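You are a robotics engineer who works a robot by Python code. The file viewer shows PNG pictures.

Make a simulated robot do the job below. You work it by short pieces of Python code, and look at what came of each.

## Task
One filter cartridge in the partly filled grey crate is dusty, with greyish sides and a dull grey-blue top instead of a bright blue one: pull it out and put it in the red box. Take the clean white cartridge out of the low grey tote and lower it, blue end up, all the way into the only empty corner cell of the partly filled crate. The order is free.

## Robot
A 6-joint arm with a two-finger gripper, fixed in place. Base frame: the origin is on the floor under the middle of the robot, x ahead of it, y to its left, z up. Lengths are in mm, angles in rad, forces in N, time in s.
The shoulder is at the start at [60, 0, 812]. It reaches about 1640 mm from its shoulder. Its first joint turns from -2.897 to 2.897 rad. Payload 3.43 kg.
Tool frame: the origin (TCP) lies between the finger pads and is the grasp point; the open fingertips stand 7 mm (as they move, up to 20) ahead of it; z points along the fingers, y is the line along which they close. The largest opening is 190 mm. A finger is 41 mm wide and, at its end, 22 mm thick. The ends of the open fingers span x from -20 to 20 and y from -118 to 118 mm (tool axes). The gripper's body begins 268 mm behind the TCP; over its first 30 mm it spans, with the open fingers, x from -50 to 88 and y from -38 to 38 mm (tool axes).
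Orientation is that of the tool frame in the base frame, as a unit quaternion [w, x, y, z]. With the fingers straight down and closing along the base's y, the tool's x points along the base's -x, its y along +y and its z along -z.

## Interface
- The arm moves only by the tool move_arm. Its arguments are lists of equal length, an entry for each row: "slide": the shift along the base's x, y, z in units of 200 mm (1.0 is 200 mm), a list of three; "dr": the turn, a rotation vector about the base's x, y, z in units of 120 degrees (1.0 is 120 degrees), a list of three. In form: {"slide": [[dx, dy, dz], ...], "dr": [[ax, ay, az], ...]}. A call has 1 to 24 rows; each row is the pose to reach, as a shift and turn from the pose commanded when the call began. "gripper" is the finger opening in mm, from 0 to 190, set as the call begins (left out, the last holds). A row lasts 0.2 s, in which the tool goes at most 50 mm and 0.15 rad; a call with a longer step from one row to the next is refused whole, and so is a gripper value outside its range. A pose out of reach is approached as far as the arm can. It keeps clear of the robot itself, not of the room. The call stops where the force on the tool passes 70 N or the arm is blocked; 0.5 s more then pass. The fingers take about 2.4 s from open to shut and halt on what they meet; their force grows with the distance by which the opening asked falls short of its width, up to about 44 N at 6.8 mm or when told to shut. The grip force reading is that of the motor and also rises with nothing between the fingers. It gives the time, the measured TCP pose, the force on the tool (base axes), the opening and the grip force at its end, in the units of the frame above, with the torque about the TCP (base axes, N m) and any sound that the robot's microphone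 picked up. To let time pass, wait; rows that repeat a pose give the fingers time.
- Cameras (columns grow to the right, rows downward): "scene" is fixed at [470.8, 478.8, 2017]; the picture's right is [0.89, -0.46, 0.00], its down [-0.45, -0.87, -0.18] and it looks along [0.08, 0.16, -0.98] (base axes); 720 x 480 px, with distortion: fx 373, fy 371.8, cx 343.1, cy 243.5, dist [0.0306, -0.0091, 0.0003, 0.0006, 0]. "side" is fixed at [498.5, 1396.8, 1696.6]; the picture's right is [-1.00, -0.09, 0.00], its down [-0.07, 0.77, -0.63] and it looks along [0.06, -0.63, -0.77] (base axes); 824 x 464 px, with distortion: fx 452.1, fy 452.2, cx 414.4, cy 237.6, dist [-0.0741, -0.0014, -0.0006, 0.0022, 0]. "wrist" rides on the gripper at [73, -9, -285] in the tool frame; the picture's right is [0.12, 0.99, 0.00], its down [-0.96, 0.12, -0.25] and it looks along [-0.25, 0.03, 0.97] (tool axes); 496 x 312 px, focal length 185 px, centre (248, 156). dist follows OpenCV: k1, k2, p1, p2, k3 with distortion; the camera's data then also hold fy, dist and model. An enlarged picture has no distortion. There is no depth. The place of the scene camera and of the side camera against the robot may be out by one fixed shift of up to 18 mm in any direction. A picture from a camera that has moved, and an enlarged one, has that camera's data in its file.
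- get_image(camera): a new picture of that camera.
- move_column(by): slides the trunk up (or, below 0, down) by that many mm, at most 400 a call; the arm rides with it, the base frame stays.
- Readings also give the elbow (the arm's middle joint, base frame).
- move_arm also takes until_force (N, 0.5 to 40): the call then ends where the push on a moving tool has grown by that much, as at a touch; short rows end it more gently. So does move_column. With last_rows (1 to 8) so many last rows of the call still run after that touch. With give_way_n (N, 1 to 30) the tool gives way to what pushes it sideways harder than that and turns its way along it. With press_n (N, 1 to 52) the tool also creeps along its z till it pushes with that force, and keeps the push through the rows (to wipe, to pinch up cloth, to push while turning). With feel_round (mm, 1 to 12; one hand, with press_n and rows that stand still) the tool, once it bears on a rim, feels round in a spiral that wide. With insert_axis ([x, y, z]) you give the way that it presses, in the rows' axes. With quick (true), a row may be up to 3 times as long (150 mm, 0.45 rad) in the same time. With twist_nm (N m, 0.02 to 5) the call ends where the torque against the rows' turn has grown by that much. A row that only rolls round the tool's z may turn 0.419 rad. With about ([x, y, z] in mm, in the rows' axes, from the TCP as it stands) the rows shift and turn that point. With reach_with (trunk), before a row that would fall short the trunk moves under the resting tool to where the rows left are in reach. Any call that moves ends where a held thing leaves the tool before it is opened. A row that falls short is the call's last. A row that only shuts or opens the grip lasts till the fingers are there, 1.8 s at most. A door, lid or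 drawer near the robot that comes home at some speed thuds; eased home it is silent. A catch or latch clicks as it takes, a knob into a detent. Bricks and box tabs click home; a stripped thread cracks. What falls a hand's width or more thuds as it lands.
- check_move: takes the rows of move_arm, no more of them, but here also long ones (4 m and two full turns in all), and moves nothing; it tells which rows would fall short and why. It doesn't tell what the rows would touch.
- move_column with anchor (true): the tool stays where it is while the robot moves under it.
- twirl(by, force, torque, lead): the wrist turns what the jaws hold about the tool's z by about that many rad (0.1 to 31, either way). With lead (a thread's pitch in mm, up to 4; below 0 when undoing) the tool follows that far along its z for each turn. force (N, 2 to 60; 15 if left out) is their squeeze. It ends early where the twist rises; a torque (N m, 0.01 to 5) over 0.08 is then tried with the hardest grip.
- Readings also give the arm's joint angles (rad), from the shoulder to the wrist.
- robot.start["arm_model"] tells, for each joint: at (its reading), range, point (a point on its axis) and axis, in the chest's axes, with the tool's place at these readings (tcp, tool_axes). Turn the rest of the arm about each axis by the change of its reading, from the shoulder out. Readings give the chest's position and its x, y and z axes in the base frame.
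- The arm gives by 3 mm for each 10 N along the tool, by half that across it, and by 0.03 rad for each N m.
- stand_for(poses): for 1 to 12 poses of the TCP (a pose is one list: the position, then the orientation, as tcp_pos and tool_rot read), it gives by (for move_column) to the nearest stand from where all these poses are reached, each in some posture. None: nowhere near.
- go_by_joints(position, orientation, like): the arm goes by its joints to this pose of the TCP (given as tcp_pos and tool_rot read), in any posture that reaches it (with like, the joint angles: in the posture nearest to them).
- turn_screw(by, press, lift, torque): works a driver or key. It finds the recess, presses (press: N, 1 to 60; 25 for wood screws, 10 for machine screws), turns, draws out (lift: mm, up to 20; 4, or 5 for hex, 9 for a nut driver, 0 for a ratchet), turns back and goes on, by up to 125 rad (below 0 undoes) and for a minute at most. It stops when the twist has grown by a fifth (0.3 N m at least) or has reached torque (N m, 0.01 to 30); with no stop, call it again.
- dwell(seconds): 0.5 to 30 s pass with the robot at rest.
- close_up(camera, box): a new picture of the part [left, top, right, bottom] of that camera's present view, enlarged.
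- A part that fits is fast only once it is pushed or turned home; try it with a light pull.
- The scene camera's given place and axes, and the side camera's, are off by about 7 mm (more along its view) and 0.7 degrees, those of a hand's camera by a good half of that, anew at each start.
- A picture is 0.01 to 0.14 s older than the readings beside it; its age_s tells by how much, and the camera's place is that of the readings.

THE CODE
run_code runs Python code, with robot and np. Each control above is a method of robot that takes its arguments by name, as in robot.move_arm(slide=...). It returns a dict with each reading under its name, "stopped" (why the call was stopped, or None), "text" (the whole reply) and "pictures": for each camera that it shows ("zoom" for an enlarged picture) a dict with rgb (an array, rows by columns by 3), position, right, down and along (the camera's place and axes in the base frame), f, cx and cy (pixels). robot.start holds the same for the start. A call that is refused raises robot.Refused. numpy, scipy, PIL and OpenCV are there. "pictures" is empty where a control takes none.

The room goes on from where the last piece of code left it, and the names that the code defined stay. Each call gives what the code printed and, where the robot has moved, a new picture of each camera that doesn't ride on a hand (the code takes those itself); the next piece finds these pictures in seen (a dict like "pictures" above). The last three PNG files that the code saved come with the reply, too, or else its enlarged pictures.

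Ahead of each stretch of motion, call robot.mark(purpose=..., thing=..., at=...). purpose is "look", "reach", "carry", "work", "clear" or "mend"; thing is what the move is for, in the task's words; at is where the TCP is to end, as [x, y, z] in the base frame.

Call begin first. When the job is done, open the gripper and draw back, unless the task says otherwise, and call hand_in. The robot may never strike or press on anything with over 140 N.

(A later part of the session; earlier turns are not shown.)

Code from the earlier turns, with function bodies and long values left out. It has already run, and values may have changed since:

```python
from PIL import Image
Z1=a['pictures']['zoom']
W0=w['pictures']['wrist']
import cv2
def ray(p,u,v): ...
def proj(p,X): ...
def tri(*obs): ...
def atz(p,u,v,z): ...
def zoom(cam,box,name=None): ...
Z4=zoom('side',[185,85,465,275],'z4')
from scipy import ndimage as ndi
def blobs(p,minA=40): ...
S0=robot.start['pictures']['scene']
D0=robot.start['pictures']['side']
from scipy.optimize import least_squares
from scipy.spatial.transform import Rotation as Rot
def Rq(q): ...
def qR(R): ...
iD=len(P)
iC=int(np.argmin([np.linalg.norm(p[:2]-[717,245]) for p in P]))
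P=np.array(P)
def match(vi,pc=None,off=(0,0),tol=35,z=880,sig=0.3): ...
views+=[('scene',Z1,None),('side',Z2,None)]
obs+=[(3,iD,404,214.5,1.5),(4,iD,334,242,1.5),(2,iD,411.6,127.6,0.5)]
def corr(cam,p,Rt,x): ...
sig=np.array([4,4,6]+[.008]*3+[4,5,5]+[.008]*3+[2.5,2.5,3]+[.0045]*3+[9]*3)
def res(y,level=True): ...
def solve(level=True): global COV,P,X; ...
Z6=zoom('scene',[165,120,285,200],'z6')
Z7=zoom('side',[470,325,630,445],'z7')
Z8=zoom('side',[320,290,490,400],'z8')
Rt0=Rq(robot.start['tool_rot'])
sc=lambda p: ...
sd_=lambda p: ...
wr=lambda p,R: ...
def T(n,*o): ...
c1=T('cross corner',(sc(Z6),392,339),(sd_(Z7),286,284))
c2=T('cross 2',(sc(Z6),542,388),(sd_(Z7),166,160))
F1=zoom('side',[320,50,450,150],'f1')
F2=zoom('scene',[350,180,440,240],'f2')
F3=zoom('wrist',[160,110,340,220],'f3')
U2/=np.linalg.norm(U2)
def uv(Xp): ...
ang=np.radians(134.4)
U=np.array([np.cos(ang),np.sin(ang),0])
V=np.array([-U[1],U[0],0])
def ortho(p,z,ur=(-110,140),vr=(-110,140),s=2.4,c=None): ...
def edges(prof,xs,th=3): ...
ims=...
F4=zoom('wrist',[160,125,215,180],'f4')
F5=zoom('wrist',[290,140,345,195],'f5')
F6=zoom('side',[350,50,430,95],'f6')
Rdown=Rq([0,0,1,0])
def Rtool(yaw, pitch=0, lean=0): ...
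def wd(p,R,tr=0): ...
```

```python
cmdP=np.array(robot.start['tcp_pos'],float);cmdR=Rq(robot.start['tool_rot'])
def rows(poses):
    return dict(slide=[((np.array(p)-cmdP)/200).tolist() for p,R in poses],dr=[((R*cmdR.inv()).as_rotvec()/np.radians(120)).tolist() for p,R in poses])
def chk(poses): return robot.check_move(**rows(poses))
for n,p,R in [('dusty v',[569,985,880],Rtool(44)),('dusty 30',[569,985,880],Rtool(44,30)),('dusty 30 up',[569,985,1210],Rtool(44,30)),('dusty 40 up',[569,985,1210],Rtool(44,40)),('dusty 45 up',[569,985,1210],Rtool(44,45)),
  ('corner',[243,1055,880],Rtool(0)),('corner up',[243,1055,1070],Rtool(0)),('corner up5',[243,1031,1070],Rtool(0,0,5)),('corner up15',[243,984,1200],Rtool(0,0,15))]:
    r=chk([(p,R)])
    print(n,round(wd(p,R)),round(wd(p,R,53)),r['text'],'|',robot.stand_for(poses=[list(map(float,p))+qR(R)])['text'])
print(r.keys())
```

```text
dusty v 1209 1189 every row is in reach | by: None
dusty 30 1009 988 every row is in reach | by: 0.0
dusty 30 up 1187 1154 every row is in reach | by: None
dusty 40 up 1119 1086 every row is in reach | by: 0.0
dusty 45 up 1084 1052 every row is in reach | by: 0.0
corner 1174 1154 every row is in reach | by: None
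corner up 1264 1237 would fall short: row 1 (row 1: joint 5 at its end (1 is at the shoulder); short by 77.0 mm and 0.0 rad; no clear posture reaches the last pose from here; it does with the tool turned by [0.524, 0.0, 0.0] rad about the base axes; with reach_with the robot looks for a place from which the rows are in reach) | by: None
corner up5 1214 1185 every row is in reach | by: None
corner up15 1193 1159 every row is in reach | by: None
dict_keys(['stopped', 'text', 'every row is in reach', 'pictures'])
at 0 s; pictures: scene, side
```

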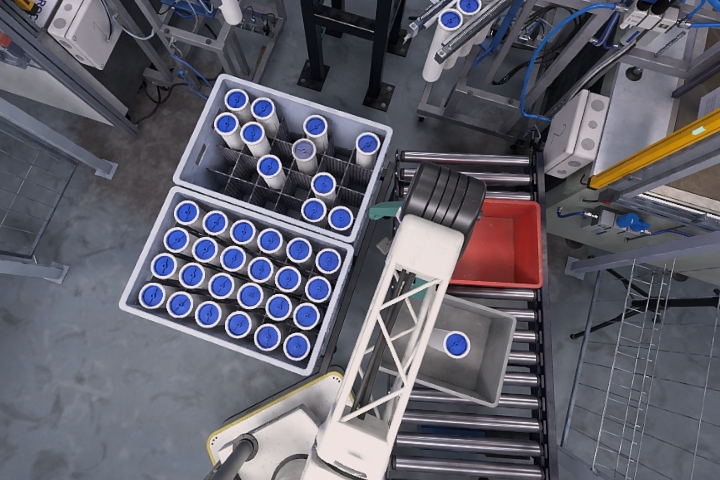

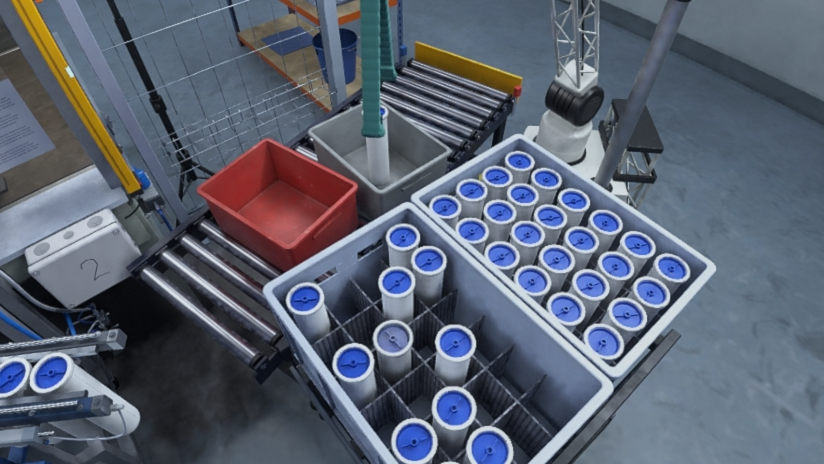

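```python
tcp0=np.array(robot.start['tcp_pos'])
tl=lambda Xp:Rt0.inv().apply(Xp-tcp0)
Xp,e=tri((sd_(F6),444,198),(wr(F4,Rt0),252,243));print('pad top +x corner',tl(Xp),e)
def atplane(p,u,v,n,c):
    o,d=ray(p,u,v);n=np.array(n,float);return o+d*((np.array(c)-o)@n)/(d@n)
for xx in (14,16,18):
    c=tcp0+Rt0.apply([xx,0,0]);c_=tcp0+Rt0.apply([-xx,0,0])
    print(xx,'L',tl(atplane(wr(F4,Rt0),252,243,[1,0,0],c)),tl(atplane(wr(F4,Rt0),258,100,[1,0,0],c_)),'R',tl(atplane(wr(F5,Rt0),194,233,[1,0,0],c)),tl(atplane(wr(F5,Rt0),220,93,[1,0,0],c_)))
for (u,v,yy) in ((444,198,-88),(447,295,-97),(400,317,-102),(484,270,-106)):
    print(tl(atplane(sd_(F6),u,v,[0,1,0],tcp0+[0,yy,0])))
for (u,v,yy) in ((360,404,115),(307,375,106),(415,378,106)):
    print(tl(atplane(sd_(F1),u,v,[0,1,0],tcp0+[0,yy,0])))
# outer profile of +y finger, near (+x) edge, from the scene camera
for (u,v) in ((158,224),(200,224),(250,223),(300,223),(350,222),(390,222),(275,289),(365,293),(217,318),(165,310)):
    print((u,v),tl(atplane(sc(F2),u,v,[1,0,0],tcp0+[-15,0,0])))
# clean cartridge body
a=atplane(sd_(Z4),519,160,[0.18,-0.98,0],P[iC]);b=atplane(sd_(Z4),569,160,[0.18,-0.98,0],P[iC]);print(a,b,np.linalg.norm(a-b))
G=zoom('side',[340,130,420,195],'g');print(G['f'],G['cx'],G['cy'])
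G2=zoom('scene',[410,315,490,370],'g2');print(G2['f'],G2['cx'],G2['cy'])
G3=zoom('wrist',[120,115,200,170],'g3');print(G3['f'],G3['cx'],G3['cy'])
```

```text
pad top +x corner [  3.3 -76.9 -44. ] [19.27428853904795, 19.2742885390478]
14 L [  14.   -55.2 -128.8] [ -14.  -124.4  101.2] R [  14.    53.6 -127.4] [-14.  144.7 110. ]
16 L [  16.   -53.6 -134.2] [ -16.  -127.1  110.3] R [  16.    51.4 -132.9] [-16.  148.2 119.2]
18 L [  18.   -52.  -139.6] [ -18.  -129.9  119.3] R [  18.    49.3 -138.4] [-18.  151.8 128.5]
[ 19.4 -87.9 -29.4]
[ 18.  -97.    0.8]
[   5.8 -102.    10.4]
[  25.8 -106.    -0.7]
[  0.9 115.    9. ]
[-24.5 106.    1.4]
[ 25.6 106.   -0.6]
(158, 224) [ 15.  125.8 -13.4]
(200, 224) [ 15.  107.5 -72.3]
(250, 223) [  15.    88.8 -133.6]
(300, 223) [  15.    72.5 -185.9]
(350, 222) [  15.    58.4 -232. ]
(390, 222) [  15.    48.3 -264.5]
(275, 289) [  15.    71.8 -122.7]
(365, 293) [  15.    45.2 -212.1]
(217, 318) [ 15.   88.6 -28.4]
(165, 310) [ 15.  112.1  46.6]
[748.1 239.7 727.3] [679.4 227.1 722.3] 69.9802152154696
3163.1 654.6 757.6
3271.0 -572.0 -625.5
1048.9 747.2 232.6
at 0 s; pictures: g.png, g2.png, g3.png
```

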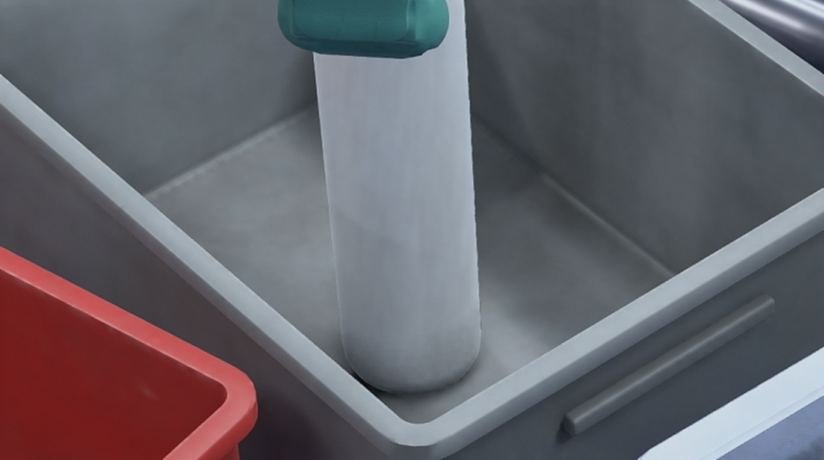

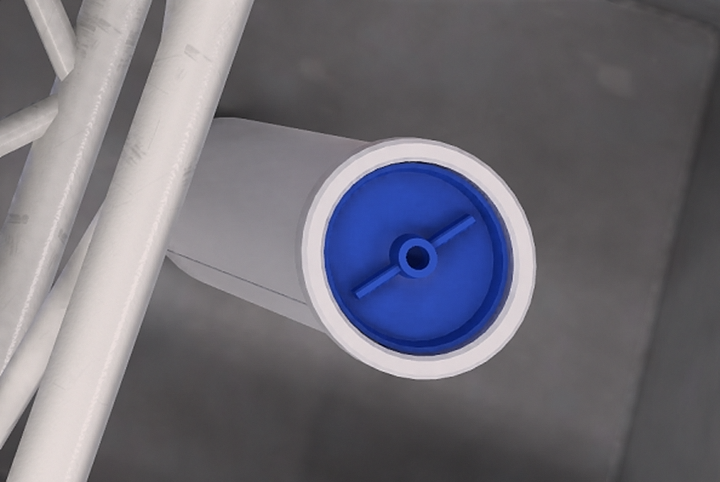

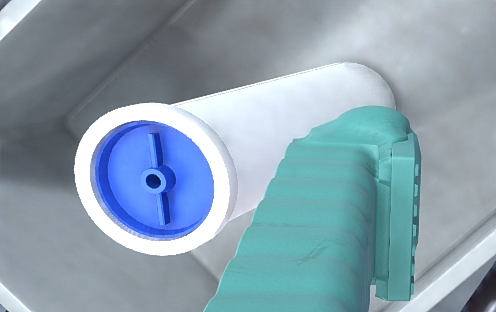

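```python
from scipy.spatial.transform import Slerp
def path(wps,vmax=46,wmax=0.135,blend=40,ramp=2,start=None):
    """rows through waypoints, corners rounded, eased at both ends"""
    p0,R0=start or (cmdP,cmdR)
    ps=np.array([p0]+[np.array(w[0],float) for w in wps]);Rs=Rot.concatenate([R0]+[w[1] for w in wps])
    rv=np.array([(R*R0.inv()).as_rotvec() for R in Rs]);k=vmax/wmax
    Y=np.c_[ps,rv*k]
    ln=lambda D:np.maximum(np.linalg.norm(D[:,:3],axis=1),np.linalg.norm(D[:,3:],axis=1))
    s=np.r_[0,np.cumsum(ln(np.diff(Y,axis=0)))]
    t=np.linspace(0,s[-1],max(int(s[-1]),4)+1)
    D=np.stack([np.interp(t,s,Y[:,j]) for j in range(6)],1)
    b=int(min(blend,len(D)-1))
    if len(wps)>1 and b>1:
        E=np.vstack([2*D[0]-D[b:0:-1],D,2*D[-1]-D[-2:-b-2:-1]])
        D=ndi.uniform_filter1d(E,2*b+1,axis=0)[b:-b]
    s=np.r_[0,np.cumsum(ln(np.diff(D,axis=0)))]
    n=1
    while True:
        w=np.array([min(1,(i+1)/(ramp+1),(n-i)/(ramp+1)) for i in range(n)])
        if w.sum()*vmax>=s[-1]: break
        n+=1
    tt=np.cumsum(w)/w.sum()*s[-1]
    O=np.stack([np.interp(tt,s,D[:,j]) for j in range(6)],1)
    return [(o[:3],Rot.from_rotvec(o[3:]/k)*R0) for o in O]
def show(r):
    print('t',r['clock'],'tcp',r['tcp_pos'],'cmd',cmdP,'rot err deg',np.degrees((Rq(r['tool_rot'])*cmdR.inv()).as_rotvec()),'F',r['force'],'T',r['wrist_torque'],'w',r['width'],r['finger_force'],'stop',r['stopped'],'trunk',r['trunk travel left (down, up)'],[ (k,r[k]) for k in r if 'sound' in k or 'heard' in k])
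def run(poses,**kw):
    global cmdP,cmdR,last
    for i in range(0,len(poses),24):
        ch=poses[i:i+24]
        last=r=robot.move_arm(**rows(ch),**kw)
        if r['stopped']:
            cmdP=np.array(r['tcp_pos'],float);cmdR=Rq(r['tool_rot']);show(r);print(r['text']);return r
        cmdP=np.array(ch[-1][0],float);cmdR=ch[-1][1]
    show(r);return r
RD=Rtool(44.4,32);GD=np.array([P[iD][0],P[iD][1],876.])
pre=GD-85*RD.apply([0,0,1])
pl=path([(pre,RD)]);print(len(pl),chk(pl)['text'])
robot.mark(purpose='reach',thing='dusty filter cartridge',at=GD.tolist())
r=run(pl,gripper=115)
W1=robot.get_image(camera='wrist')['pictures']['wrist'];Rt1=Rq(r['tool_rot']);tcp1=np.array(r['tcp_pos'])
Image.fromarray(W1['rgb']).resize((992,624),Image.LANCZOS).save('w1.png')
W1z=zoom('wrist',[178,90,318,200],'w1z');print(W1z['f'],W1z['cx'],W1z['cy'])
print(proj(wr(W1z,Rt1),P[iD]))
```

```text
13 every row is in reach
t 3.1 tcp [538.1, 951.4, 947.8] cmd [536.8 953.2 948.1] rot err deg [-0.3  0.1 -0.1] F [-0.1, -0.3, 0.0] T [0.01, -0.02, 0.02] w 114.8 0.0 stop None trunk [-187.0, 53.0] []
524.4 248.0 187.2
[[250.5 166. ]]
at 3 s; pictures: scene, side, w1.png, w1z.png
```

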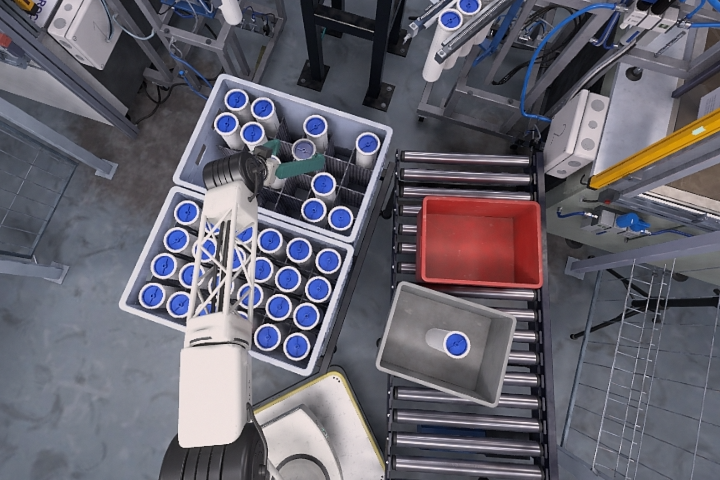

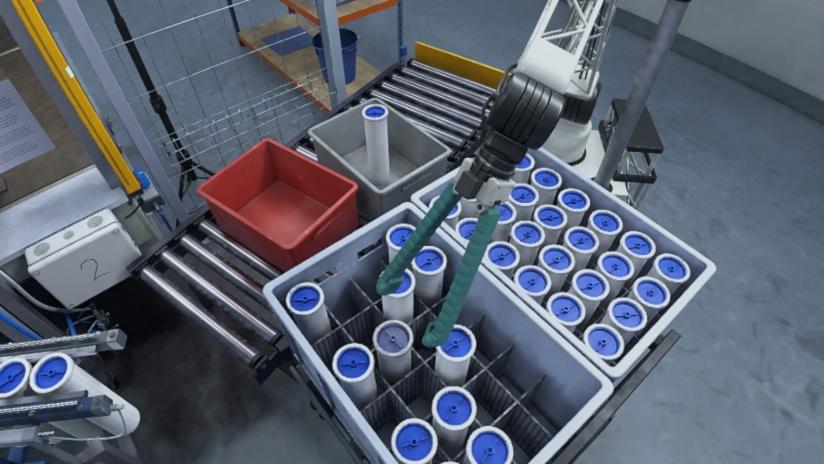

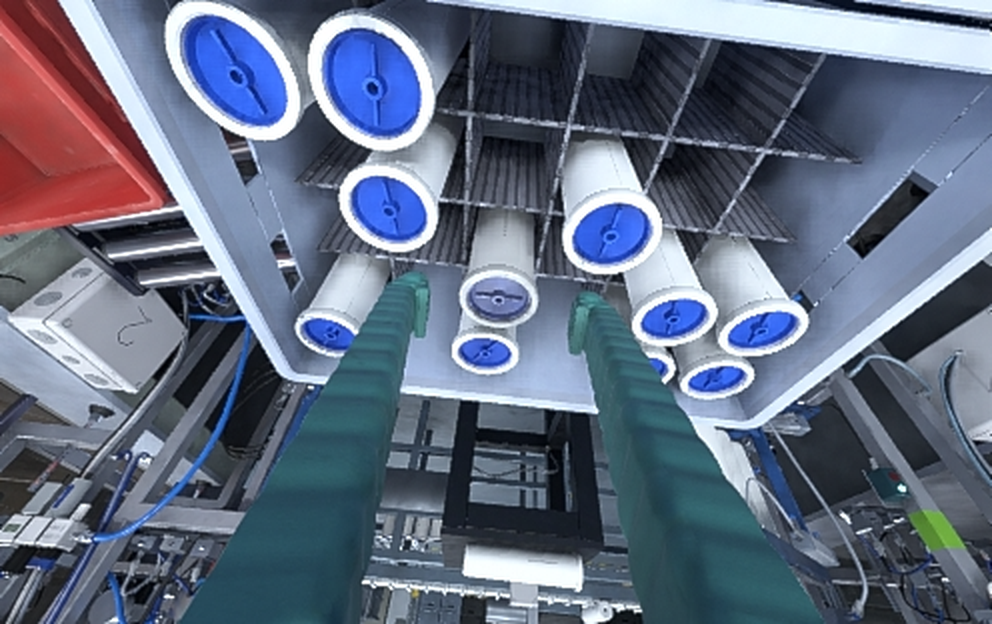

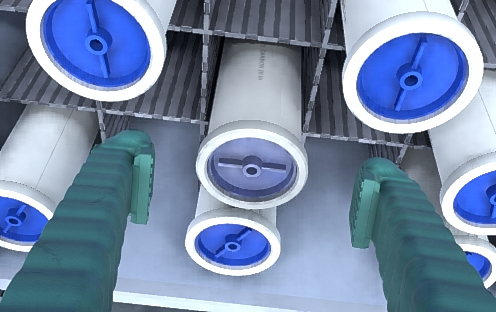

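```python
def disc(p,pc,guess,z,sat=True):
    """centre of the blue disc, from the picture rectified on the plane z"""
    s=2.0;g=np.arange(-50,50,1/s);xx,yy=np.meshgrid(g,g)
    Pts=np.stack([guess[0]+xx,guess[1]+yy,np.full_like(xx,z)],-1)
    q=proj(pc,Pts.reshape(-1,3)).reshape(*xx.shape,2).astype(np.float32)
    im=cv2.remap(p['rgb'],q[...,0],q[...,1],cv2.INTER_LINEAR).astype(float)
    c=np.zeros(2)
    for it in range(3):
        pts=[]
        for a in np.linspace(0,2*np.pi,60,endpoint=False):
            rr=np.arange(20,40,0.25);px=(c[0]+rr*np.cos(a)+50)*s;py=(c[1]+rr*np.sin(a)+50)*s
            pr=ndi.map_coordinates(im[...,0],[py,px],order=1);gr=ndi.gaussian_filter1d(pr,3,order=1)
            i=gr.argmax()
            if gr[i]>2.0 and pr[min(i+12,len(pr)-1)]>150: pts.append(c+rr[i]*np.array([np.cos(a),np.sin(a)]))
        if len(pts)<50: return None
        pts=np.array(pts)
        f=least_squares(lambda y:np.linalg.norm(pts-y[:2],axis=1)-y[2],[*c,30],loss='soft_l1',f_scale=.5);c=f.x[:2]
    if np.std(f.fun)>1.0: return None
    C=np.array([guess[0]+c[0],guess[1]+c[1],z])
    return proj(pc,C)[0],f.x[2],C
def addview(cam,p,Rt,ids=None,sg=0.3,verbose=False):
    views.append((cam,p,Rt));vi=len(views)-1;pc=corr(cam,p,Rt,X);h,w=p['rgb'].shape[:2];rs=[]
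    for i in (range(iD+1) if ids is None else ids):
        if (P[i]-pc['position'])@pc['along']<50: continue
        q=proj(pc,P[i])[0]
        if not(0<q[0]<w and 0<q[1]<h): continue
        d=disc(p,pc,P[i],P[i][2])
        if d: obs.append((vi,i,d[0][0],d[0][1],sg));rs.append(d[1])
    print(cam,len(rs),np.mean(rs) if rs else None)
views=[];obs=[]
S1,D1=seen['scene'],seen['side']
addview('scene',S0,None);addview('side',D0,None);addview('wrist',W0,Rt0);addview('wrist',W1,Rt1,sg=0.4)
addview('scene',Z1,None,[iD],0.7);addview('side',Z8,None,[iD],1.2);addview('wrist',W1z,Rt1,[iD],1.0)
Zc=zoom('side',[300,90,455,200],'zc');addview('side',Zc,None,[iC],1.2)
addview('scene',G2,None,[iC],2.5)
solve()
print('shift',X[:3]+X[18:],X[6:9]+X[18:],X[12:15])
c1=T('cross corner',(sc(Z6),392,339),(sd_(Z7),286,284))
print(proj(wr(W1,Rt1),c1)*2+0.5)
Zr=zoom('scene',[370,185,560,415],'zr');print(Zr['f'],Zr['cx'],Zr['cy'])
Zf=zoom('side',[360,255,480,365],'zf');print(Zf['f'],Zf['cx'],Zf['cy'])
for sgn in(-1,1): print(proj(sd_(Zf),tcp1+Rt1.apply([0,sgn*69,5])))
print('pad top mid',proj(wr(W1z,Rt1),tcp1+Rt1.apply([[0,0,-20],[18,-54,-20],[-18,-54,-20],[18,54,-20],[-18,54,-20]])))
```

```text
scene 36 31.45161497533982
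side 33 31.213888178788547
wrist 10 31.153686553251
wrist 2 32.138866226030416
scene 1 32.30235100464443
side 1 32.03673829678629
wrist 1 32.51142125586482
side 1 31.69834282990916
scene 1 32.051493733670114
rms 0.33558498617029237 n 228
[-0.2 -0.5 -0.3  0.6  0.7  2.7 -0.1  0.1  0.3  0.4  0.5 -0.4  0.   0.4
 -0.2 -0.3 -0.   0.6 -0.8 -1.5 -0. ]
dusty [566.8 984.6 888.6] [2.1 3.1 2.9] clean [712.5 235.5 873.5] [3.1 3.  3.7]
shift [ -7.8 -15.3  -2.5] [ -7.1 -13.1   0.9] [ 0.1  0.9 -0.5]
cross corner [ 308.1 1053.8  785. ] [0.7 0.7]
[[763.6 148.3]]
783.5 106.5 123.1
1874.4 389.0 -72.4
[[270.1 131.1]]
[[458.6 337.3]]
pad top mid [[245.9 198. ]
 [145.7 153.2]
 [141.4 219.2]
 [352.7 176.4]
 [341.8 241. ]]
at 3 s; pictures: zc.png, zr.png, zf.png
```

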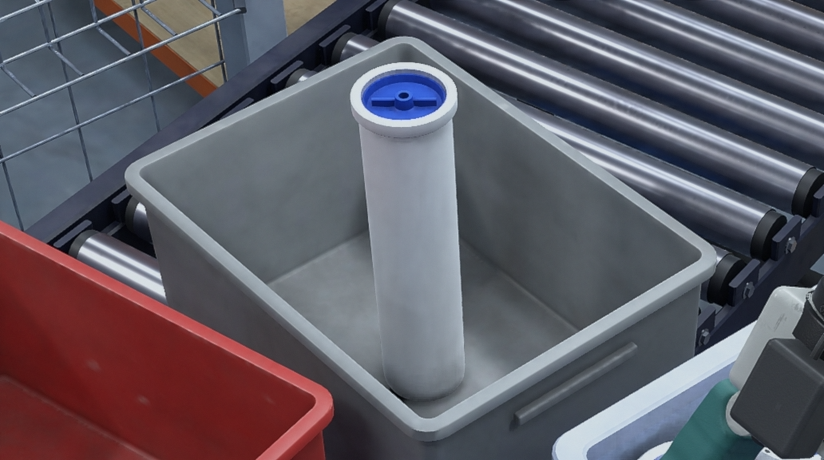

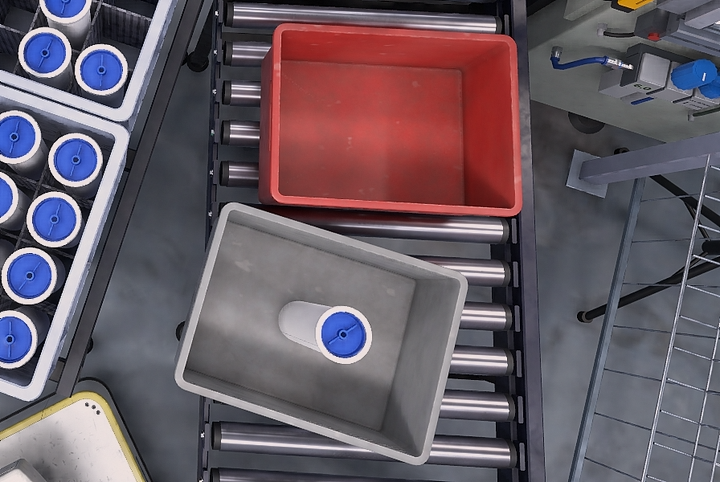

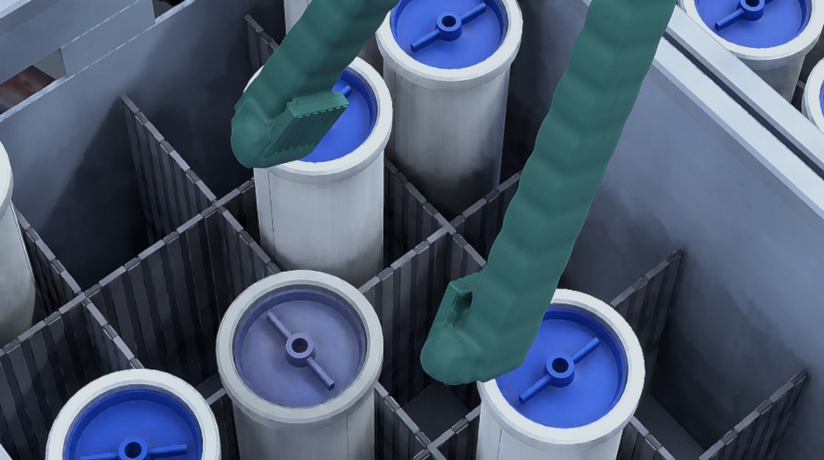

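```python
for i in (3,4,6,7,8,10,2,0):
    q=proj(wr(W1,Rt1),P[i])[0]
    h=45 if i in(8,10) else 32
    box=[max(0,q[0]-h*1.6),max(0,q[1]-h),min(496,q[0]+h*1.6),min(312,q[1]+h)]
    p=zoom('wrist',[int(b) for b in box]);addview('wrist',p,Rt1,[i],0.3*p['f']/185)
PL=zoom('wrist',[190,130,230,180],'pl');PR=zoom('wrist',[270,135,310,185],'pr')
for p in(PL,PR):print(p['f'],p['cx'],p['cy'])
Wc=zoom('wrist',[330,10,470,110],'wc');print(Wc['f'],Wc['cx'],Wc['cy'])
solve()
print('shift',X[:3]+X[18:],X[6:9]+X[18:],X[12:15])
print('pad top mid',proj(wr(W1z,Rt1),tcp1+Rt1.apply([[0,0,-20]])))
```

```text
wrist 0 None
wrist 0 None
wrist 1 31.797405784533364
wrist 0 None
wrist 1 31.866247033378922
wrist 1 31.789627452572446
wrist 0 None
wrist 0 None
1153.8 485.1 162.2
1153.8 -14.1 131.0
576.9 -226.2 455.5
rms 0.3621208365145906 n 234
[-0.2 -0.6 -0.3  0.6  0.7  2.7 -0.1  0.2  0.3  0.4  0.5 -0.4  0.2  0.5
 -0.3 -0.2 -0.1  0.6 -0.8 -1.4  0. ]
dusty [566.5 985.  888.4] [2.  2.9 2.9] clean [712.3 235.4 873.5] [3.  3.1 3.6]
shift [ -8.  -15.2  -1.4] [ -7.5 -12.1   1.8] [ 0.6  1.3 -1. ]
pad top mid [[245.3 198.5]]
at 3 s; pictures: pl.png, pr.png, wc.png
```

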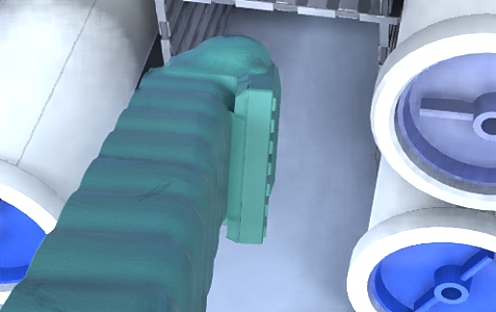

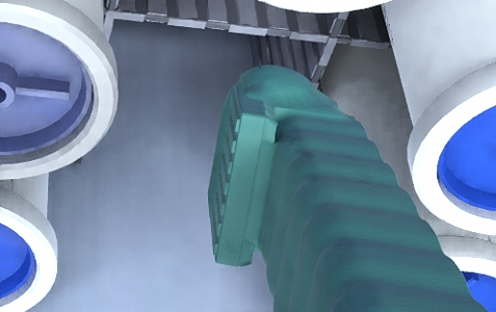

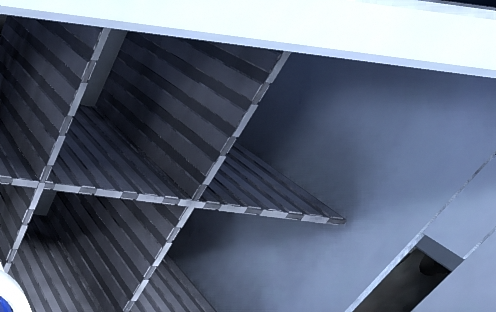

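```python
views+=[('scene',Z6,None),('side',Z7,None),('wrist',Wc,Rt1)];n=len(views)
P=np.vstack([P[:iD+1],c1,c2]);i1,i2=iD+1,iD+2
obs+=[(n-3,i1,392,339,1.5),(n-2,i1,286,284,1.5),(n-1,i1,191,204,1.0),(n-3,i2,542,388,1.5),(n-2,i2,166,160,1.5),(n-1,i2,42,185,1.0)]
padobs=[(F4,Rt0,tcp0,0,1,-1,258,100),(F4,Rt0,tcp0,0,-1,-1,252,243),(F5,Rt0,tcp0,0,1,1,220,93),(F5,Rt0,tcp0,0,-1,1,194,233),
        (PL,Rt1,tcp1,1,1,-1,272,91),(PL,Rt1,tcp1,1,-1,-1,262,243),(PR,Rt1,tcp1,1,1,1,242,113),(PR,Rt1,tcp1,1,-1,1,216,262)]
def res2(y):
    e=y[-5:];r=[res(y[:-5])]
    for p,Rt,tc,k,sx,sy,u,v in padobs:
        r.append((proj(corr('wrist',p,Rt,y[:21]),tc+Rt.apply([sx*e[0],sy*e[1+2*k],e[2+2*k]]))[0]-[u,v])/3)
    r.append((proj(corr('side',F6,None,y[:21]),tcp0+Rt0.apply([e[0],-e[1],e[2]]))[0]-[444,198])/6)
    r.append((proj(corr('side',Zf,None,y[:21]),tcp1+Rt1.apply([[e[0],-e[3],e[4]],[-e[0],-e[3],e[4]]]))-[[348,103],[294,117]]).ravel()/4)
    return np.concatenate(r)
def solve2():
    global X,P,E
    s=least_squares(res2,np.r_[X,P.ravel(),18,88,-29,54,-20],x_scale=np.r_[sig,np.ones(P.size+5)*3],loss='soft_l1')
    X=s.x[:21];P=s.x[21:-5].reshape(-1,3);E=s.x[-5:];C=np.linalg.inv(s.jac.T@s.jac);sdv=np.sqrt(np.diag(C))[21:-5].reshape(-1,3)
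    print('rms',np.sqrt(np.mean(s.fun**2)),X/sig,'pads',E,s.fun[-22:])
    print('dusty',P[iD],sdv[iD],'clean',P[iC],sdv[iC],'cross',P[i1],sdv[i1])
solve2()
print('dusty in tool',Rt1.inv().apply(P[iD]-tcp1))
rc=[atz(sc(Zr),*q,762) for q in((274,24),(516,35),(522,215),(271,202))];print(rc,np.mean(rc,0))
```

```text
rms 0.4649451208423034 [-0.3 -1.1 -0.3  0.9  0.9  2.4  0.   0.5  0.5  0.4  0.5 -0.7  0.4 -1.1
 -1.6 -0.1 -0.4  1.  -0.5 -2.   0.4] pads [ 18.6  86.8 -38.3  54.6 -28.9] [ 0.6 -1.   0.7 -0.4  1.3  0.1  0.1 -0.1 -0.4  0.3 -0.4  0.4 -0.7 -0.3
 -0.6 -0.2 -2.2 -0.6 -0.5 -0.2 -0.7 -0.5]
dusty [568.2 980.8 891.9] [1.2 1.4 2.5] clean [711.9 231.1 877.6] [1.8 1.9 3.3] cross [ 310.1 1051.7  789.9] [0.9 2.  2.7]
dusty in tool [-6.4  0.1 69.7]
[array([880.5, 696.1, 762. ]), array([1229.5,  501.1,  762. ]), array([1081.5,  243.2,  762. ]), array([734.8, 437.8, 762. ])] [981.6 469.5 762. ]
at 3 s; pictures: none, as the robot has not moved
```

```python
GD=np.array([568.0,981.8,886.0])+9*RD.apply([0,0,1])
robot.mark(purpose='reach',thing='dusty filter cartridge',at=GD.tolist())
r=run(path([(GD,RD)],vmax=30))
if not r['stopped']:
    r=run([(GD,RD)],gripper=60)
print(r['text'])
A1=zoom('wrist',[178,100,318,210],'a1');A2=zoom('side',[335,290,455,390],'a2')
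```

```text
t 4.7 tcp [572.3, 984.3, 878.5] cmd [571.4 985.1 878.4] rot err deg [-0.1  0.1 -0.2] F [-0.3, 0.5, 0.7] T [0.02, 0.02, 0.02] w 114.8 0.0 stop None trunk [-187.0, 53.0] []
t 6.8 tcp [572.7, 984.1, 878.9] cmd [571.4 985.1 878.4] rot err deg [-0.1  0.1 -0.2] F [0.2, 0.1, -0.2] T [0.02, 0.02, 0.01] w 79.3 43.7 stop None trunk [-187.0, 53.0] []
clock: 6.8
tcp_pos: [572.7, 984.1, 878.9]
tool_rot: [0.254, -0.362, 0.891, 0.103]
force: [0.2, 0.1, -0.2]
mean force: [-0.04, -0.14, 0.06]
wrist_torque: [0.02, 0.02, 0.01]
width: 79.3
finger_force: 43.7
joint angles: [-1.168, 0.555, 0.0, 1.419, -0.332, 0.675, 0.602]
elbow: [221.1, 378.0, 1388.6]
joints allow a turn about the tool's z of: [2.269, -3.491]
trunk travel left (down, up): [-187.0, 53.0]
chest position: [-0.4, 0.6, 812.6]
chest axes: [[1.0, 0.0, -0.0001], [0.0, 1.0, -0.0005], [0.0001, 0.0005, 1.0]]
at 7 s; pictures: scene, side, a1.png, a2.png
```

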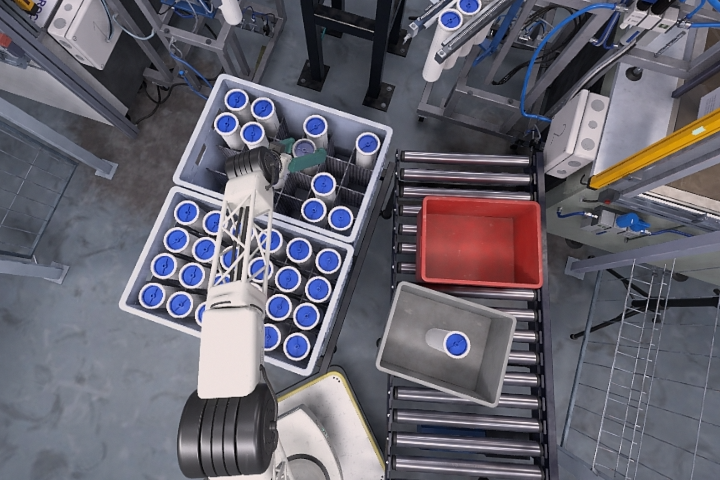

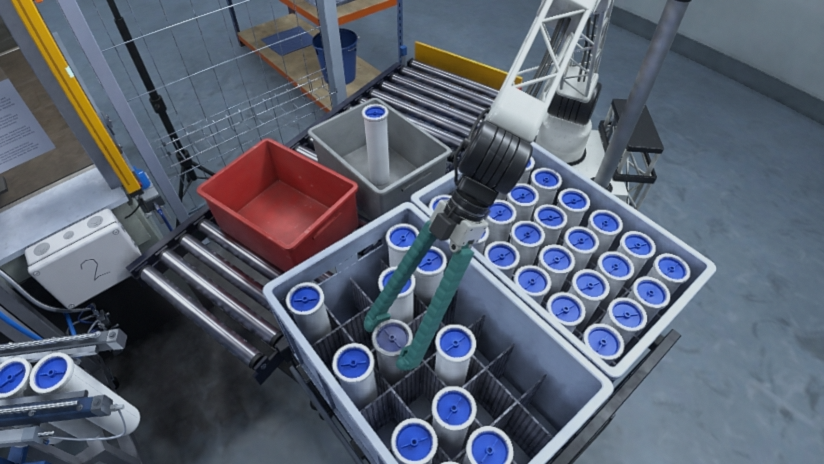

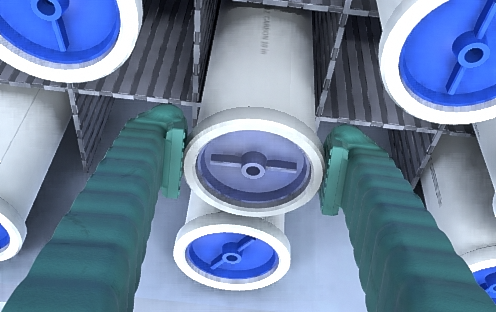

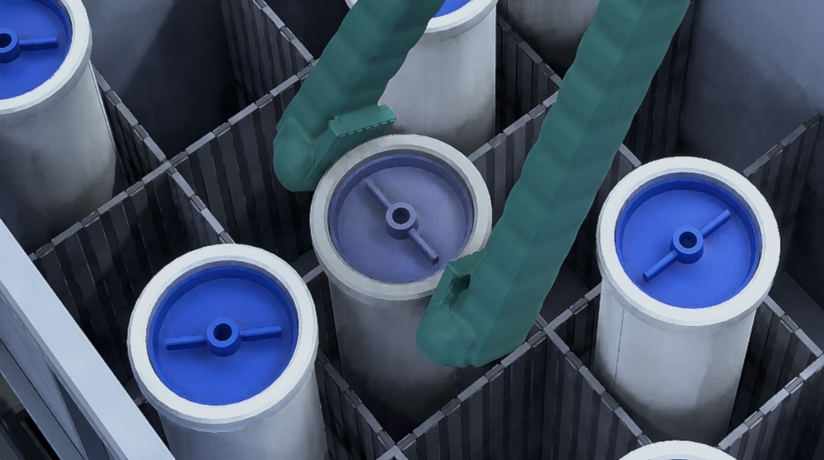

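```python
RR=Rtool(28,32)
GR=np.array([981.6,469.5,864.0])+np.r_[(9*RR.apply([0,0,1]))[:2],0]
robot.mark(purpose='carry',thing='dusty filter cartridge',at=GR.tolist())
up=GD+[0,0,325]
pl=path([(up,RD)],vmax=40,ramp=3);print(len(pl),chk(pl)['text'])
r=run(pl)
print(r['text'])
A1=zoom('wrist',[150,60,350,210],'a1');A2=zoom('side',[270,170,490,380],'a2')
```

```text
12 every row is in reach
t 9.6 tcp [571.6, 984.6, 1202.8] cmd [ 571.4  985.1 1203.4] rot err deg [-0.  -0.2 -0.2] F [-0.1, 0.2, -4.0] T [0.02, -0.03, 0.0] w 79.3 43.4 stop None trunk [-187.0, 53.0] []
clock: 9.6
tcp_pos: [571.6, 984.6, 1202.8]
tool_rot: [0.257, -0.362, 0.89, 0.103]
force: [-0.1, 0.2, -4.0]
wrist_torque: [0.02, -0.03, 0.0]
width: 79.3
finger_force: 43.4
joint angles: [-1.168, 0.56, 0.0, 0.77, -0.216, 1.293, 0.4]
elbow: [220.2, 382.3, 1387.1]
joints allow a turn about the tool's z of: [2.618, -3.316]
trunk travel left (down, up): [-187.0, 53.0]
chest position: [-0.4, 0.6, 812.7]
chest axes: [[1.0, 0.0, -0.0001], [0.0, 1.0, -0.0005], [0.0001, 0.0005, 1.0]]
at 10 s; pictures: scene, side, a1.png, a2.png
```

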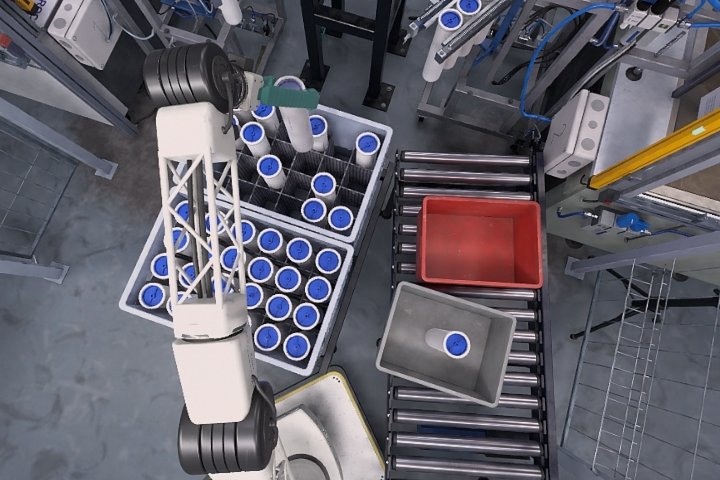

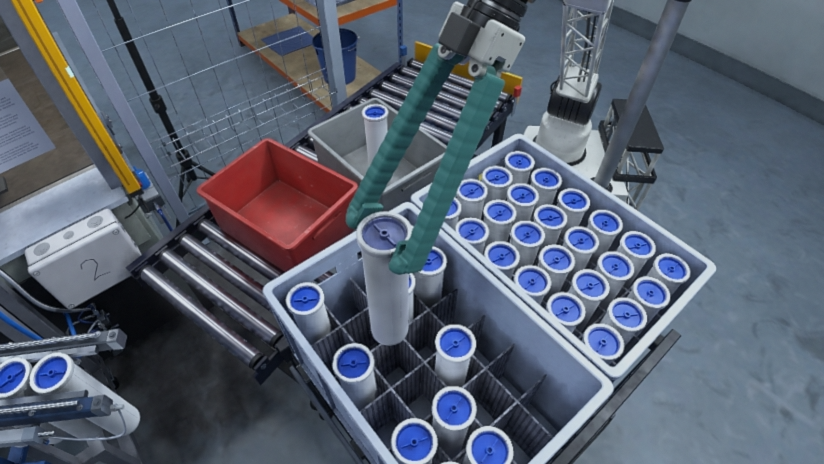

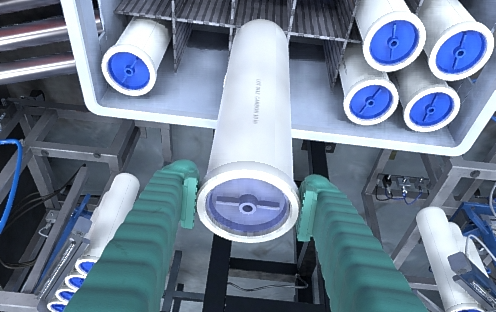

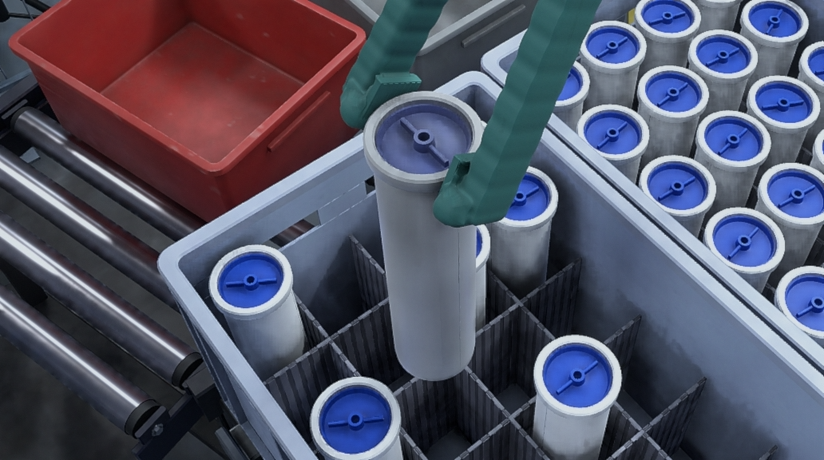

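```python
Rt2=Rq(r['tool_rot']);tcp2=np.array(r['tcp_pos'])
W2=robot.get_image(camera='wrist')['pictures']['wrist']
addview('wrist',W2,Rt2,[i for i in range(iD)],0.4);addview('wrist',A1,Rt2,[0,1,2,4,5],0.7)
solve2()
def circ(c,ax,rad,n=90):
    ax=np.array(ax,float);ax/=np.linalg.norm(ax);a=np.cross(ax,[1,0,0]);a/=np.linalg.norm(a);b=np.cross(ax,a);t=np.linspace(0,2*np.pi,n)
    return np.array(c)+rad*(np.outer(np.cos(t),a)+np.outer(np.sin(t),b))
def overlay(p,pc,curves,name,k=1):
    im=cv2.resize(p['rgb'],None,fx=k,fy=k,interpolation=cv2.INTER_CUBIC).copy()
    for C in curves:
        for q in (proj(pc,C)+.5)*k-.5: cv2.circle(im,(int(round(q[0])),int(round(q[1]))),1,(255,40,0),-1)
    Image.fromarray(im).save(name+'.png')
A3=zoom('scene',[245,65,350,165])
top=tcp2+Rt2.apply(Rq([0.254,-0.362,0.891,0.103]).inv().apply(P[iD]-[572.7,984.1,878.9]));print(top)
cv=[circ(top,[0,0,1],39.5,50),circ(top-[0,0,280],[0,0,1],35.5,50)]
overlay(A2,sd_(A2),cv,'o1');overlay(A3,sc(A3),cv,'o2');overlay(A1,wr(A1,Rt2),cv,'o3',2)
```

```text
wrist 7 30.05397410442899
wrist 5 30.485541305726297
rms 0.5055245238485964 [-0.1 -0.9 -0.3  0.9  0.8  2.8 -0.2  0.4  0.4  0.3  0.6 -0.3  1.3 -1.3
 -1.6 -0.3 -2.   0.4 -0.6 -2.1  0.2] pads [ 18.8  87.5 -36.7  54.9 -28.1] [ 0.7 -1.3  0.7 -0.8  1.4  0.4 -0.   0.1 -0.3  0.2 -0.4  0.4 -0.5  0.1
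 -0.7  0.1 -0.7 -0.7 -0.7 -0.  -1.1 -0.3]
dusty [568.  980.6 892.1] [1.  1.1 2.1] clean [714.2 232.4 877.4] [1.5 1.8 2.9] cross [ 310.6 1050.3  790.6] [0.8 1.7 2.5]
[ 566.8  981.1 1216. ]
at 10 s; pictures: o1.png, o2.png, o3.png
```

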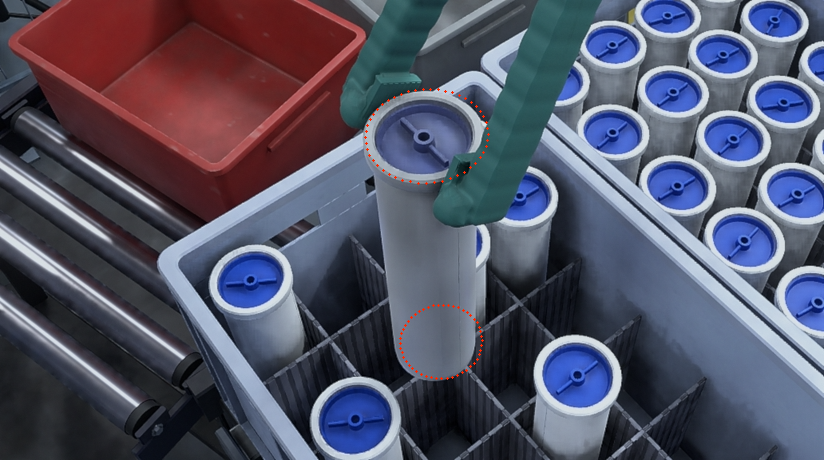

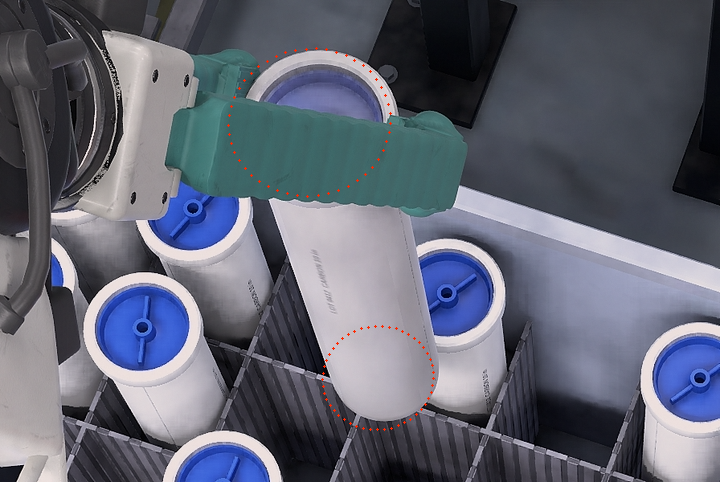

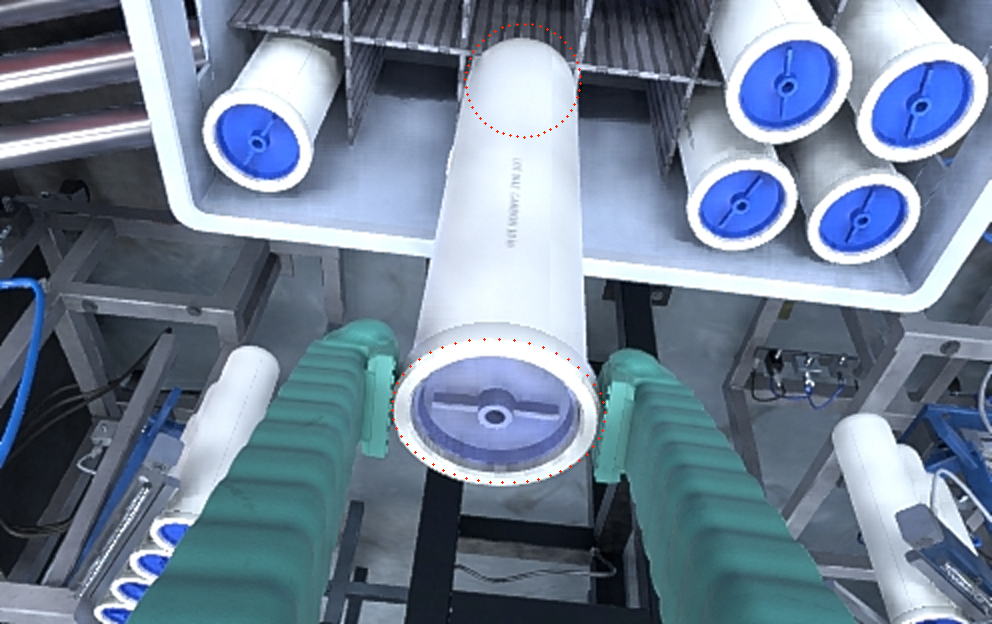

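```python
pl=path([([680,850,1230],Rtool(40,32)),([830,665,1224],Rtool(34,32)),([GR[0],GR[1],1090],RR),([GR[0],GR[1],882],RR)],vmax=46,blend=50,ramp=3)
print(len(pl),chk(pl[:24])['text'])
print(np.array([p for p,_ in pl]))
if len(pl)<=24:
    r=run(pl)
    Rt3=Rq(r['tool_rot']);tcp3=np.array(r['tcp_pos'])
    top=tcp3+Rt3.apply(Rq([0.254,-0.362,0.891,0.103]).inv().apply(P[iD]-[572.7,984.1,878.9]));print(top)
    cv=[circ(top,[0,0,1],39.5,50),circ(top-[0,0,280],[0,0,1],35.5,50)]
    W3=robot.get_image(camera='wrist')['pictures']['wrist']
    A1=zoom('wrist',[150,60,350,210]);A2=zoom('side',[190,110,370,270]);A3=zoom('scene',[415,185,555,295])
    overlay(A2,sd_(A2),cv,'o1');overlay(A3,sc(A3),cv,'o2');overlay(A1,wr(A1,Rt3),cv,'o3',2)
```

```text
23 every row is in reach
[[ 578.3  976.5 1205.1]
 [ 592.1  959.4 1208.4]
 [ 612.8  933.6 1213.5]
 [ 640.5  899.2 1220.3]
 [ 668.2  864.8 1226.2]
 [ 696.1  830.1 1228.8]
 [ 724.2  795.5 1228.2]
 [ 752.3  760.8 1227.1]
 [ 780.4  726.2 1226. ]
 [ 808.5  691.5 1224.3]
 [ 835.9  657.7 1215.1]
 [ 861.4  626.  1197. ]
 [ 886.1  595.5 1175.8]
 [ 910.7  564.9 1154.6]
 [ 935.4  534.3 1133.4]
 [ 960.   503.8 1112.1]
 [ 979.6  479.4 1081.1]
 [ 985.8  471.7 1038.1]
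 [ 985.8  471.7  993.5]
 [ 985.8  471.7  948.9]
 [ 985.8  471.7  915.5]
 [ 985.8  471.7  893.2]
 [ 985.8  471.7  882. ]]
t 14.6 tcp [986.1, 470.8, 883.1] cmd [985.8 471.7 882. ] rot err deg [-0.1  0.5  0.1] F [0.1, -0.4, -3.3] T [-0.05, 0.07, -0.02] w 79.3 44.1 stop None trunk [-187.0, 53.0] []
[980.7 468.7 896.4]
at 15 s; pictures: scene, side, o1.png, o2.png, o3.png
```

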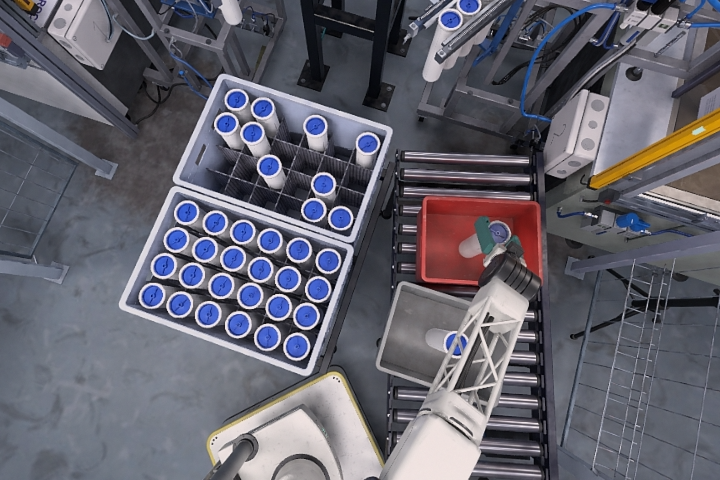

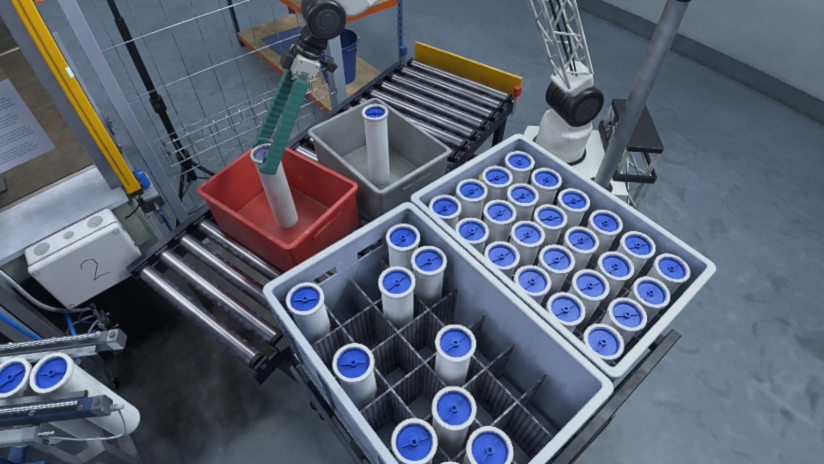

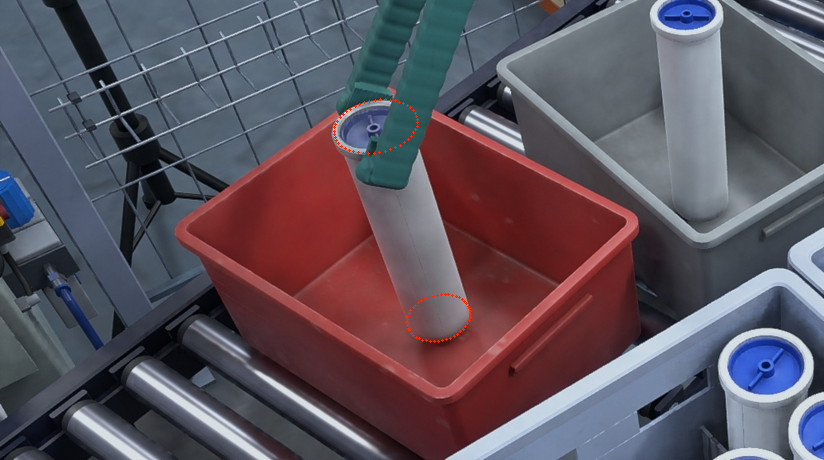

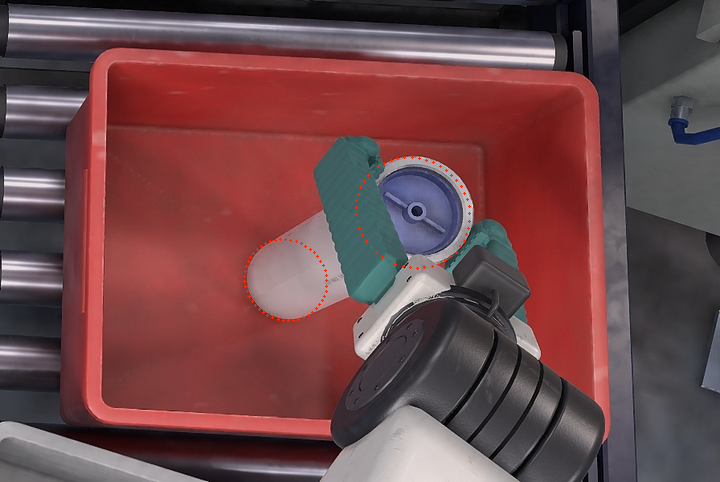

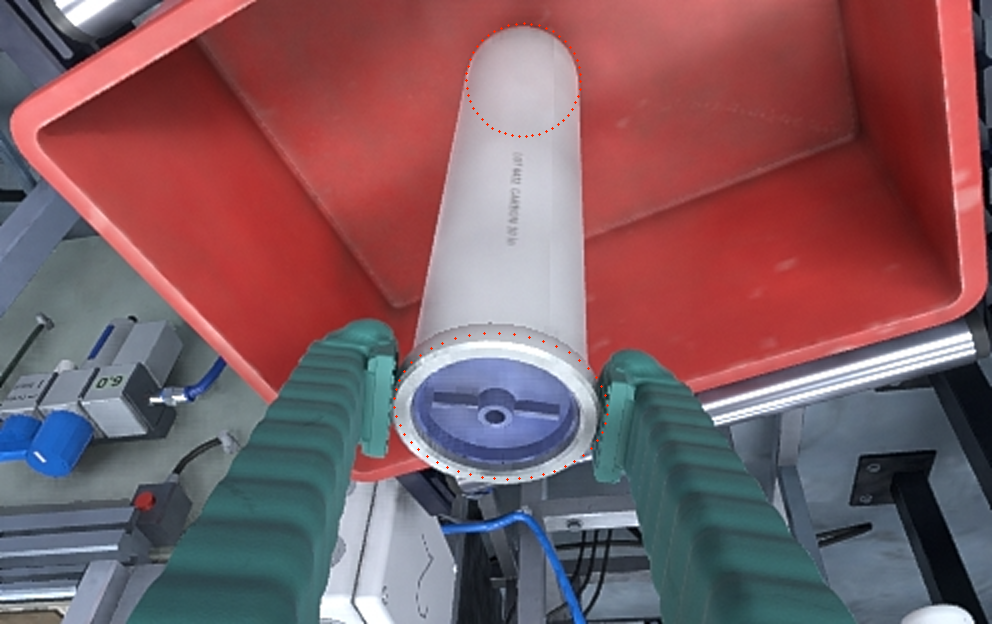

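```python
pl=[(cmdP+[0,0,-3.0*(i+1)],RR) for i in range(12)]
r=run(pl,until_force=3.5)
```

```text
t 16.8 tcp [985.9, 469.7, 865.0] cmd [985.9 469.7 865. ] rot err deg [0. 0. 0.] F [-0.3, -1.0, -1.8] T [-0.03, 0.05, 0.0] w 79.3 43.8 stop stopped in row 9: the force on the tool changed by as much as was asked; the commanded pose now lies on the row's line, as far along as the tool got trunk [-187.0, 53.0] []
clock: 16.8
tcp_pos: [985.9, 469.7, 865.0]
tool_rot: [0.264, -0.233, 0.934, 0.067]
force: [-0.3, -1.0, -1.8]
wrist_torque: [-0.03, 0.05, 0.0]
width: 79.3
finger_force: 43.8
joint angles: [-0.464, 0.45, 0.0, 1.634, 0.024, 0.504, -0.042]
elbow: [372.0, 156.5, 1430.3]
joints allow a turn about the tool's z of: [2.967, -2.967]
trunk travel left (down, up): [-187.0, 53.0]
chest position: [-0.4, 0.4, 812.6]
chest axes: [[1.0, 0.0, -0.0001], [0.0, 1.0, -0.0002], [0.0001, 0.0002, 1.0]]
stopped in row 9: the force on the tool changed by as much as was asked; the commanded pose now lies on the row's line, as far along as the tool got
at 17 s; pictures: scene, side
```

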